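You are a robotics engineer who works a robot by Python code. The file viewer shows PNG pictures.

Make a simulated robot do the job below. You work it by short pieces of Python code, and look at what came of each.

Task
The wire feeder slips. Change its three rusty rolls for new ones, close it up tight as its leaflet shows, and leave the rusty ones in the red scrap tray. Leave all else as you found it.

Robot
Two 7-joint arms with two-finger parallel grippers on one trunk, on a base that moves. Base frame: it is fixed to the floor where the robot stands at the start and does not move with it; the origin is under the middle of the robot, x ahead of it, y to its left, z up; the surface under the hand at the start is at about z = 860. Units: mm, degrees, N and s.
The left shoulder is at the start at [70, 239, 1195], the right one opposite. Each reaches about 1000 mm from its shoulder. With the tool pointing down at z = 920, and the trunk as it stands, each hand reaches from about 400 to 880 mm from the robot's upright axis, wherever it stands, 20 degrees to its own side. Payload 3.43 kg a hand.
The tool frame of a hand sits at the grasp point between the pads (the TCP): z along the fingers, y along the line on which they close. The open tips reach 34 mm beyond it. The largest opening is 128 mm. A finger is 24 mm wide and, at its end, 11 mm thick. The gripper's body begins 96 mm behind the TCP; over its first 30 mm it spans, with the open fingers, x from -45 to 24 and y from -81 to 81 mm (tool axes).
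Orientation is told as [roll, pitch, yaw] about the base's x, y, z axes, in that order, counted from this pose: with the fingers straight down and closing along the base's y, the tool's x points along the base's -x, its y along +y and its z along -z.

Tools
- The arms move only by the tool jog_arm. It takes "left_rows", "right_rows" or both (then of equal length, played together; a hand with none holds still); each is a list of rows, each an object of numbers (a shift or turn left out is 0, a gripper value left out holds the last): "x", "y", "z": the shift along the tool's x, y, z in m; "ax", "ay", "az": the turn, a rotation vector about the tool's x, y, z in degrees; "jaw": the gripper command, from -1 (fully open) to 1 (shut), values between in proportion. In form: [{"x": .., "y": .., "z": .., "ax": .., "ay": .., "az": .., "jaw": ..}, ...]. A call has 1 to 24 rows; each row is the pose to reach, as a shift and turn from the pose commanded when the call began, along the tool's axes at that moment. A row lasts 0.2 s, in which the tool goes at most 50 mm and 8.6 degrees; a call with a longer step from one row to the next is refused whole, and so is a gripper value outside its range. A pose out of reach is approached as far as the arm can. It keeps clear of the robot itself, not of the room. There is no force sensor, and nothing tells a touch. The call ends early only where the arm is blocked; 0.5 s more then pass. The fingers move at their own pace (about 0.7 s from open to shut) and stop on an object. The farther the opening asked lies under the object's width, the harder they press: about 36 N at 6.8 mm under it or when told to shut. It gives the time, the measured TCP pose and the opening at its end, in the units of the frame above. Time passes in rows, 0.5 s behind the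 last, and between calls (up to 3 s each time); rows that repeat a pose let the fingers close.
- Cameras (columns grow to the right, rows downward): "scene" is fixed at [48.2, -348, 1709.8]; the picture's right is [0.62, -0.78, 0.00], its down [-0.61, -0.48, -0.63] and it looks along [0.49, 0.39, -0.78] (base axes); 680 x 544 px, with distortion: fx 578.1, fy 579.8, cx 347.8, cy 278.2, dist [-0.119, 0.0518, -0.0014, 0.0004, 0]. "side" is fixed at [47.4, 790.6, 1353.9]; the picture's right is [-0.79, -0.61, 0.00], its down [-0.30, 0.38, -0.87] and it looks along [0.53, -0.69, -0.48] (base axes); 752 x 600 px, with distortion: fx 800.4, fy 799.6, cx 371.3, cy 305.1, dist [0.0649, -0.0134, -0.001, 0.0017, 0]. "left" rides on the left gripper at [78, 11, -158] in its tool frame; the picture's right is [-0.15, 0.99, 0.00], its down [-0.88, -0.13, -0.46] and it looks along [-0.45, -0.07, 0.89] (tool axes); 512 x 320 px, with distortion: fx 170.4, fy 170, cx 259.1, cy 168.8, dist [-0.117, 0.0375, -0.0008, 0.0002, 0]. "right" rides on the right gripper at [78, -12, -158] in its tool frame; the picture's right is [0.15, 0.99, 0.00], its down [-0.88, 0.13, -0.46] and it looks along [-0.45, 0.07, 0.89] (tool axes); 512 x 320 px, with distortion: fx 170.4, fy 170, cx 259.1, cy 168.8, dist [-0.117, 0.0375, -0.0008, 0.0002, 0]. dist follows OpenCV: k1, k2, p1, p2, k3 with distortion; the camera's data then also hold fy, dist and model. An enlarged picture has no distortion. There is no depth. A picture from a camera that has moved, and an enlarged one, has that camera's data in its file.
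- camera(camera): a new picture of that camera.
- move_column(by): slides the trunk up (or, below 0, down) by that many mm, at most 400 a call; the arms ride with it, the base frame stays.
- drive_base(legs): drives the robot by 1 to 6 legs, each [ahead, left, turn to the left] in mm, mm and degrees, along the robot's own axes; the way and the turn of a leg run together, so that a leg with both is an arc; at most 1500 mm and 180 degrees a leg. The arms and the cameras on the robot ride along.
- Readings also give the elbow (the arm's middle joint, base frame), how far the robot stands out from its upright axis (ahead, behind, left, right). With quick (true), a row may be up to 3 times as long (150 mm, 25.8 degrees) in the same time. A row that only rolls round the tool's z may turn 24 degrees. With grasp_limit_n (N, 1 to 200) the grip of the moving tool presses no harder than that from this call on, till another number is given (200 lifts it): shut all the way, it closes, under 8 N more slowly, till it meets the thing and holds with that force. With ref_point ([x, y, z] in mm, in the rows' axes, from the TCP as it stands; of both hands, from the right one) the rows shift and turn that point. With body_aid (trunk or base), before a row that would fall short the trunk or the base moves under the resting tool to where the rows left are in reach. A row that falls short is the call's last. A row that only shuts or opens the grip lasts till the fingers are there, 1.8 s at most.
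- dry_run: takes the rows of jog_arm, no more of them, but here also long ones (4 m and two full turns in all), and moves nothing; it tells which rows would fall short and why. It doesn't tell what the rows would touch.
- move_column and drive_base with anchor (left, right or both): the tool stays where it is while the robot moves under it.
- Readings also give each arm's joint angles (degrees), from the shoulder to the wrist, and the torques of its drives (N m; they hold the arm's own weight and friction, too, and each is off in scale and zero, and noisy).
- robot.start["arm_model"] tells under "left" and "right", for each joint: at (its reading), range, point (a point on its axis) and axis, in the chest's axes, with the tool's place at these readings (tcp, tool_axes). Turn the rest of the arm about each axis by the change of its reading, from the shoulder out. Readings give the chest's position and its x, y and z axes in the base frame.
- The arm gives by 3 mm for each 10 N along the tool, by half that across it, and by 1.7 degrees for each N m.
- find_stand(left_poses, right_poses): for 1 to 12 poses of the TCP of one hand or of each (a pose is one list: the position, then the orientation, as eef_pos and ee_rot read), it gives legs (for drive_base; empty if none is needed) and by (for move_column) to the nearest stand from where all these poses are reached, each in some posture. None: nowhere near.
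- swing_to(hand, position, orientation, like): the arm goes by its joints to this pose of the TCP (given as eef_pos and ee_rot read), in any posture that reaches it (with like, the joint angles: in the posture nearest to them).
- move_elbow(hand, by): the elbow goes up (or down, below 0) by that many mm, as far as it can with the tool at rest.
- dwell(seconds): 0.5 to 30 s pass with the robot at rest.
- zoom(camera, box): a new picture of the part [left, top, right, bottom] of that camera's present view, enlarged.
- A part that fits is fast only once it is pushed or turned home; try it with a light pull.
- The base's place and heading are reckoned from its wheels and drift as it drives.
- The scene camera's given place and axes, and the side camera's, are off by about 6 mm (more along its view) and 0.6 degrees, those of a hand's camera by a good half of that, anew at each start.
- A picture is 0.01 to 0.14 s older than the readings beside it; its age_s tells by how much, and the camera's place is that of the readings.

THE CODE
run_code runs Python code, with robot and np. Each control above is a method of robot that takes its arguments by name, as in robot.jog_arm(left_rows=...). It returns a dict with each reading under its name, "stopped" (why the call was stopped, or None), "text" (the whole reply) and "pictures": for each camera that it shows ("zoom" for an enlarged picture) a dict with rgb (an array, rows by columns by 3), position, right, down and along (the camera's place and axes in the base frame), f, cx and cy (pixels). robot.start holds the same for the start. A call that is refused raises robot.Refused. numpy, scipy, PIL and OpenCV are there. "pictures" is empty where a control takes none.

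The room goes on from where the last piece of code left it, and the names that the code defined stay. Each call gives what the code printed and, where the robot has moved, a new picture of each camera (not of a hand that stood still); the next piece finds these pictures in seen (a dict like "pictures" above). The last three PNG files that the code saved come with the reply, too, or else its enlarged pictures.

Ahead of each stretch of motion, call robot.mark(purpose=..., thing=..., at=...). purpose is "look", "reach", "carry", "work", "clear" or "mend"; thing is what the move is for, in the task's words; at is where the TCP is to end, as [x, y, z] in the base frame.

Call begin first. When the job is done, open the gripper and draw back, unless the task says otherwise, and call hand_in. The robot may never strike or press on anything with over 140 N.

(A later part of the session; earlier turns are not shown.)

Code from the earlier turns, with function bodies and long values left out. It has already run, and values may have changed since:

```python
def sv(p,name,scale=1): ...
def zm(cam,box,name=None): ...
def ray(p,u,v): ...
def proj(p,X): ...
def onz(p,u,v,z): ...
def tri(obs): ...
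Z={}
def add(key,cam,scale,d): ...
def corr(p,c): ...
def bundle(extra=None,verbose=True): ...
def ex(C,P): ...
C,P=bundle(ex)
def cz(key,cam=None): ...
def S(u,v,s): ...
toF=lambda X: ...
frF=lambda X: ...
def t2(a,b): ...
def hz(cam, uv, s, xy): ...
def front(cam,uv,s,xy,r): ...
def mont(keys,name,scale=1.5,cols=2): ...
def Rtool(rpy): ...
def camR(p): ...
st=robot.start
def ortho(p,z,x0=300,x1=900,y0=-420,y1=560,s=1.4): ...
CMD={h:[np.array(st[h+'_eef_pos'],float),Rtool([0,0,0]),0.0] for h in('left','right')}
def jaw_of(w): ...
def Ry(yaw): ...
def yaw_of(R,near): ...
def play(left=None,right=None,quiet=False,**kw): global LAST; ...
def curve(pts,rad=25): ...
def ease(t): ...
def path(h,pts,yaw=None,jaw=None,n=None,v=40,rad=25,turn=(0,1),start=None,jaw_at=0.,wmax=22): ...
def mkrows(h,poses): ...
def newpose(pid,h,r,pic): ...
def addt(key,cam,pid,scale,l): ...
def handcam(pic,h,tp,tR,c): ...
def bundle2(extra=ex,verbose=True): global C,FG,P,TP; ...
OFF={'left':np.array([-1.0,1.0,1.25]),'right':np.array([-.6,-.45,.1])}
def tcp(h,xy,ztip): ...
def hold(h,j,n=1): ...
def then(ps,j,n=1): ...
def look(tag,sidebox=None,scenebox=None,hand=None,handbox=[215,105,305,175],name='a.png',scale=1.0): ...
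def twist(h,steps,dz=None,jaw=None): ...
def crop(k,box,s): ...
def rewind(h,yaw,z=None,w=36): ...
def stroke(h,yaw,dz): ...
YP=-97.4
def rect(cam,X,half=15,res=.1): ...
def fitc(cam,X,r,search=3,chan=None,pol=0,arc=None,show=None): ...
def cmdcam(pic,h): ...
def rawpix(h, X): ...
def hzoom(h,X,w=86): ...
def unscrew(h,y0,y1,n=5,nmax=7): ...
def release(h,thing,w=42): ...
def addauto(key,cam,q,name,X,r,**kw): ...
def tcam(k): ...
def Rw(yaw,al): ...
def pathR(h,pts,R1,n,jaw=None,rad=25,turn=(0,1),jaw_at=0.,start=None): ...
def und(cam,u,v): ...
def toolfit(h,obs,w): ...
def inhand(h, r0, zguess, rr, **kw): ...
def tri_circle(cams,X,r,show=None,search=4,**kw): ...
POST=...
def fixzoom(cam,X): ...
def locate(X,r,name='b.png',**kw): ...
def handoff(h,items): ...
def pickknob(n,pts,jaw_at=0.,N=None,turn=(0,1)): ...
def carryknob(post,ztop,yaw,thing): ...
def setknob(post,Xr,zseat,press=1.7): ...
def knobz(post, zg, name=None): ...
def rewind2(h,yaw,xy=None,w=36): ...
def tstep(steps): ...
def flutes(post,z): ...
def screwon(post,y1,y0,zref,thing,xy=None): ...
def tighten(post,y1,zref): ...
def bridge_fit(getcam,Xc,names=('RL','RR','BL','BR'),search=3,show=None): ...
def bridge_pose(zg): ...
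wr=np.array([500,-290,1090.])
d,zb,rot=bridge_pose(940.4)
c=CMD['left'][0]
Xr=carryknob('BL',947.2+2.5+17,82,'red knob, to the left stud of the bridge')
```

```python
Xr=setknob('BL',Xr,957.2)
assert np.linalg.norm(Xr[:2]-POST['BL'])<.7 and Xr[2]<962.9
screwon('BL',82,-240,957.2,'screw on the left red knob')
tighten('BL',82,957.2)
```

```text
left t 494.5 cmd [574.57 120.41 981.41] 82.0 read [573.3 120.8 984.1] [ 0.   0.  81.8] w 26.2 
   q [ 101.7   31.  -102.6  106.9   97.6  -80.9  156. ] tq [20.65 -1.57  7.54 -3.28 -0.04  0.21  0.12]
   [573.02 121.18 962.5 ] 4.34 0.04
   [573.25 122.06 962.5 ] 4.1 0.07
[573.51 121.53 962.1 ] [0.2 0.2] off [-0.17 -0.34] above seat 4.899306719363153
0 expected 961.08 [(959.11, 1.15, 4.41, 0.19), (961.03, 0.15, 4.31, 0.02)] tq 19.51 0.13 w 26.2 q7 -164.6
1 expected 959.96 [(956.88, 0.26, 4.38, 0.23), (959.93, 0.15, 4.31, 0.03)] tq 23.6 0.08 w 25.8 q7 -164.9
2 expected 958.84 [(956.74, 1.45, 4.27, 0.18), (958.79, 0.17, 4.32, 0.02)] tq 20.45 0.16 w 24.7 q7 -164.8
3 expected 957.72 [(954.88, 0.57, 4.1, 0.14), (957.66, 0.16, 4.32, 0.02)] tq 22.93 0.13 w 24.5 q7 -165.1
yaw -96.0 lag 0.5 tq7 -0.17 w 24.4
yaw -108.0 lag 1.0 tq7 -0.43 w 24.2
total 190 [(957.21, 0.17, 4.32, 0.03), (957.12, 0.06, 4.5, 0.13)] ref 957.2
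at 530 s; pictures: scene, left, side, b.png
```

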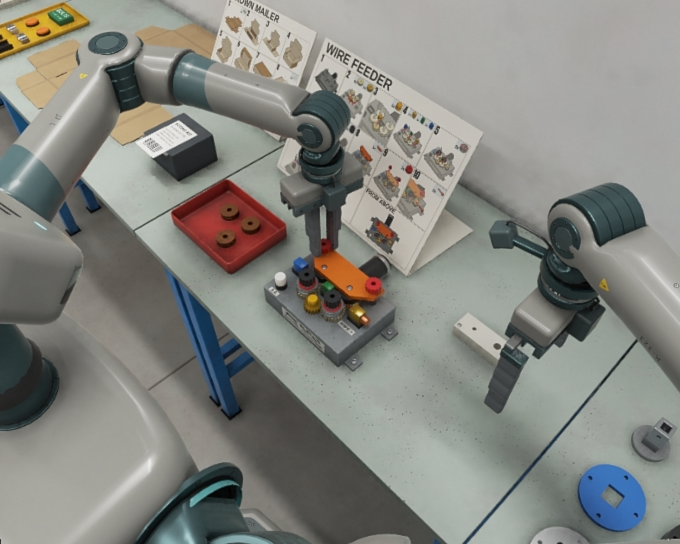

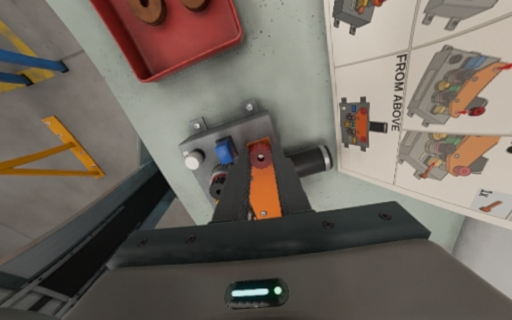

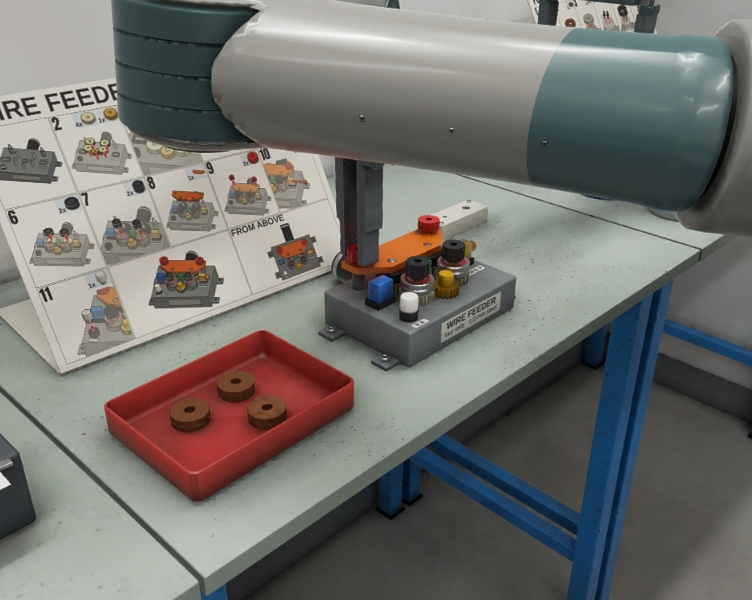

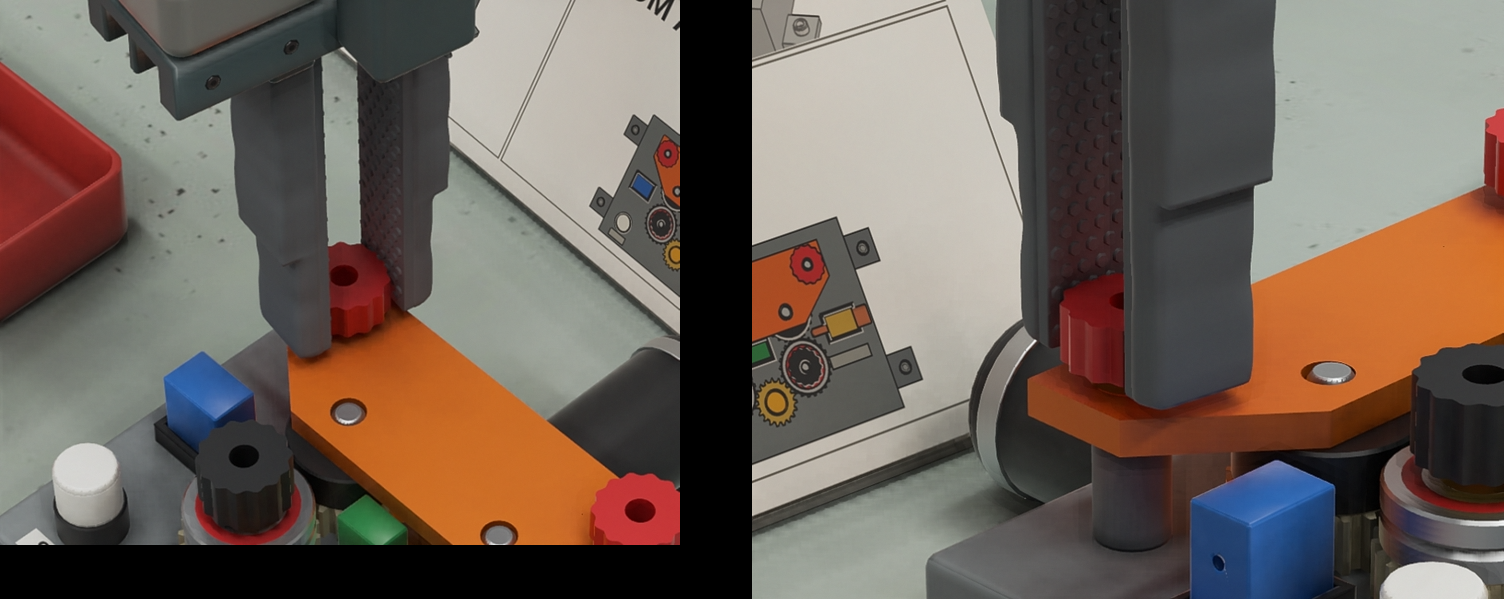

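```python
release('left','left red knob');c=CMD['left'][0];wl=np.array([490,240,1130.])
robot.mark(purpose='clear',thing='wire feeder',at=wl.tolist())
r=play(left=path('left',[[c[0],c[1],1050],wl],jaw=-1,jaw_at=.4,n=10,rad=35))
Z['side_e']=zm('side',[335,200,490,324]);Z['scene_e']=zm('scene',[265,228,395,332])
for n,post in(('blkL','FL'),('blkR','FR'),('redL','BL'),('redR','BR')):
    o=[]
    for k in('side0','side_e','scene0','scene_e'):
        if k=='scene0' and n=='redR': o.append(None);continue
        q=cz(k);Y,rm,e=fitc(q,np.r_[POST[post],P[n][2]],4.3,search=1.5,pol=1);o.append(round(float(hz(q,proj(q,Y),1,POST[post])[0]),2))
    print(n,'side before/after, scene before/after',o)
mont(['side0','side_e'],'a.png',1.1);mont(['scene0','scene_e'],'b.png',1.2)
mont([st['pictures']['scene'],robot.camera(camera='scene')['pictures']['scene']],'c.png',1.2)
```

```text
left t 534.1 cmd [ 490.  240. 1130.] -108.0 read [ 488.5  240.8 1131.3] [   0.1   -0.1 -108. ] w 128.0 
   q [110.7  49.9 -88.2 120.  110.3 -98.2 -36.3] tq [17.21 -4.06  6.75 -4.4   0.17 -0.07  0.1 ]
blkL side before/after, scene before/after [953.49, 953.47, 953.51, 953.49]
blkR side before/after, scene before/after [953.7, 953.67, 953.65, 953.63]
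redL side before/after, scene before/after [957.17, 957.15, 957.27, 957.25]
redR side before/after, scene before/after [957.2, 957.19, None, 956.84]
at 534 s; pictures: scene, left, side, a.png, b.png, c.png
```

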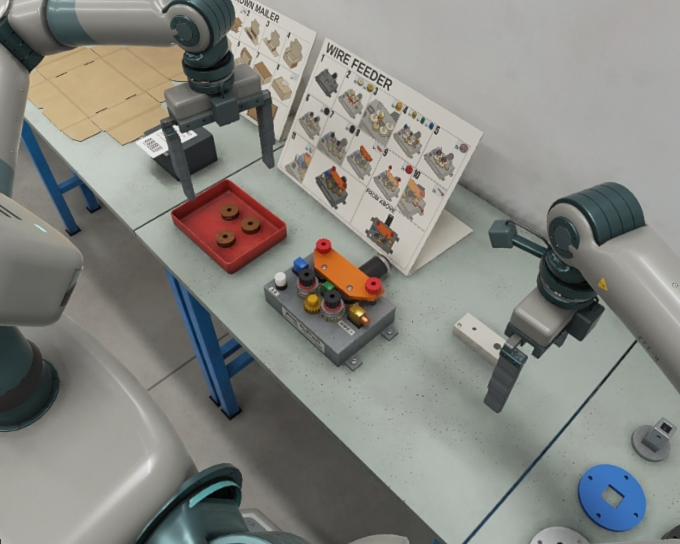

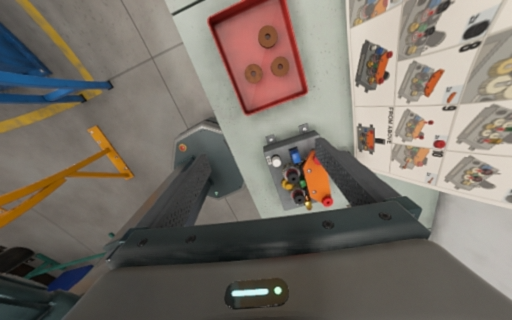

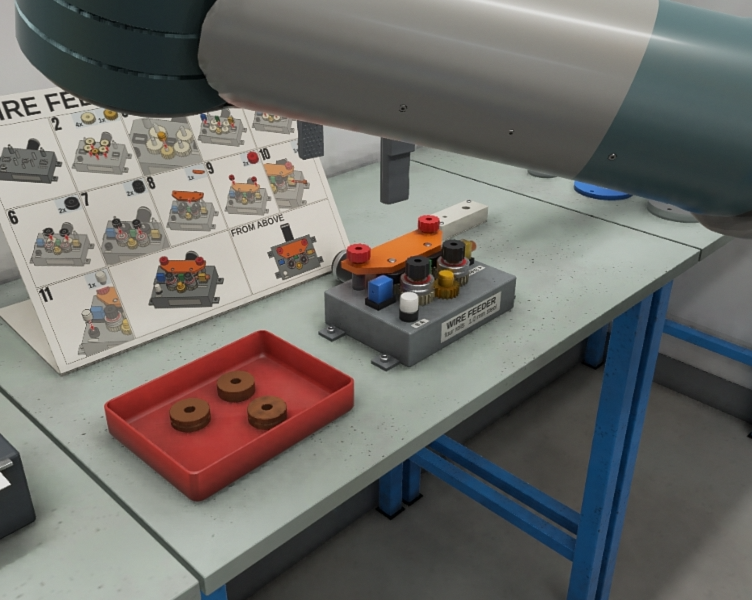

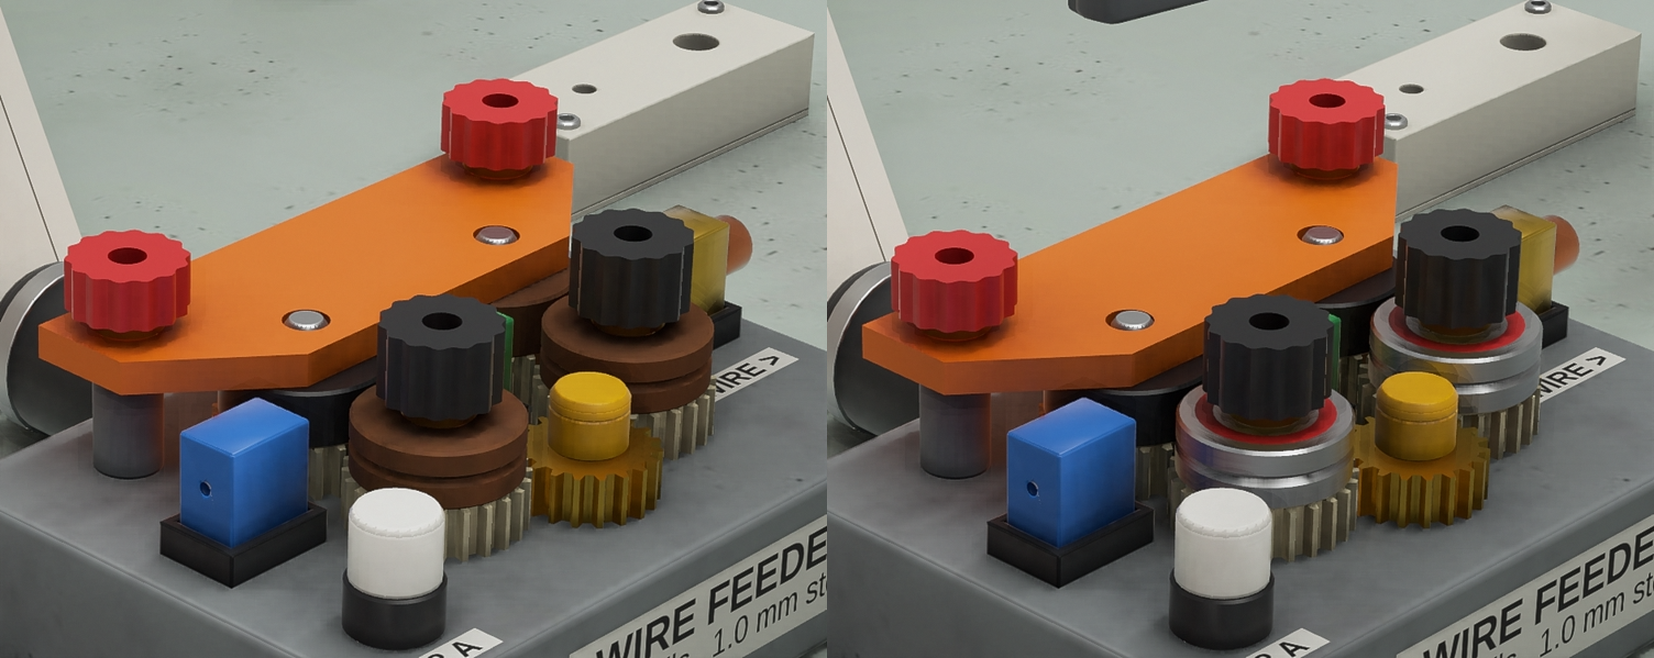

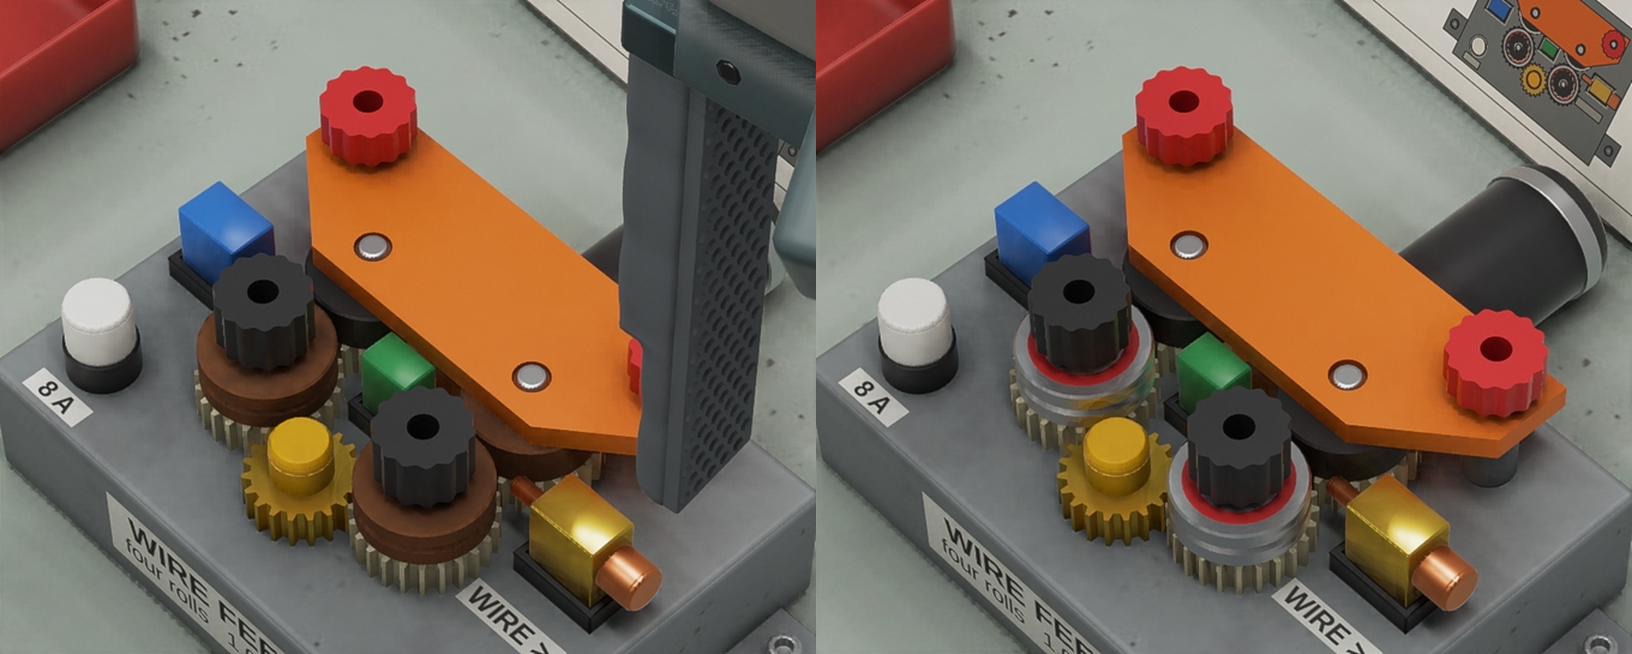

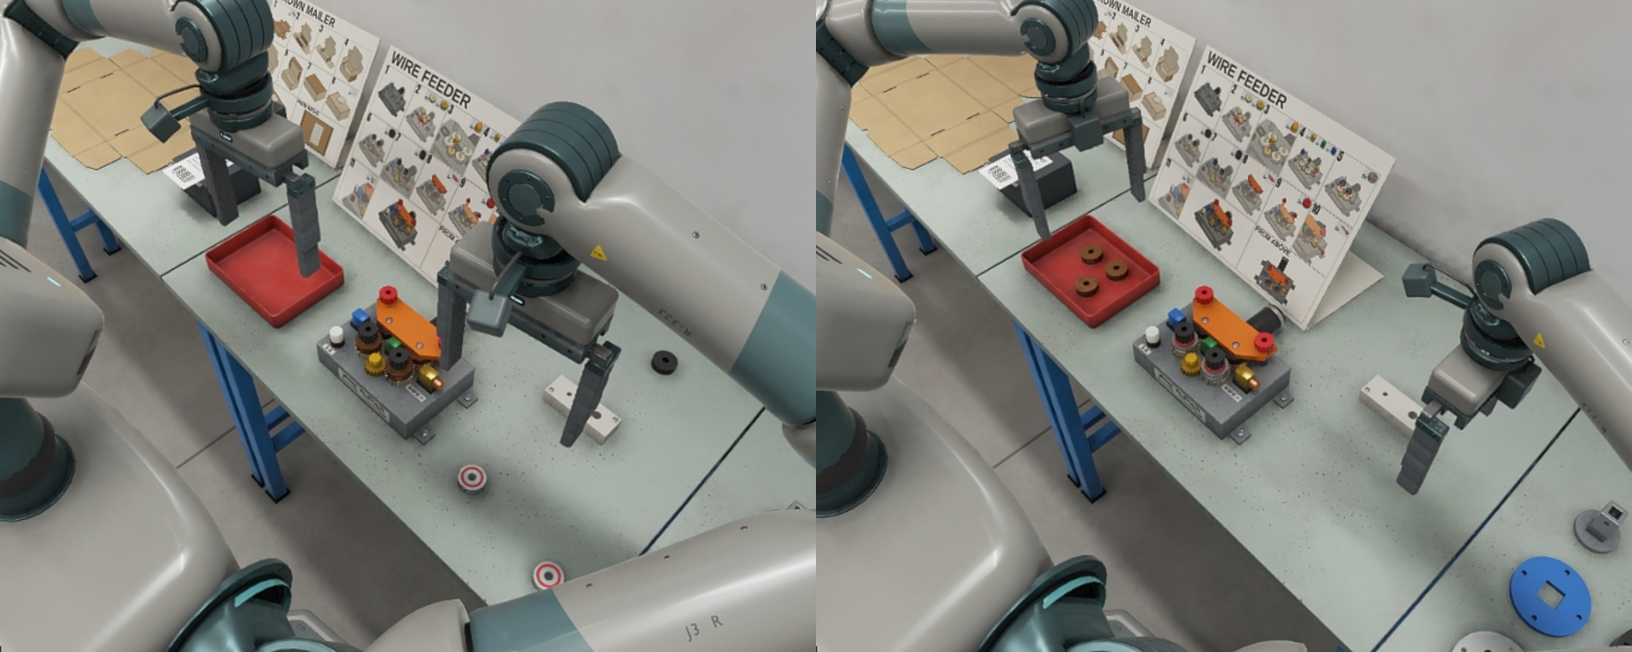

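Request:
hand_in()

```text
Handed in.
```

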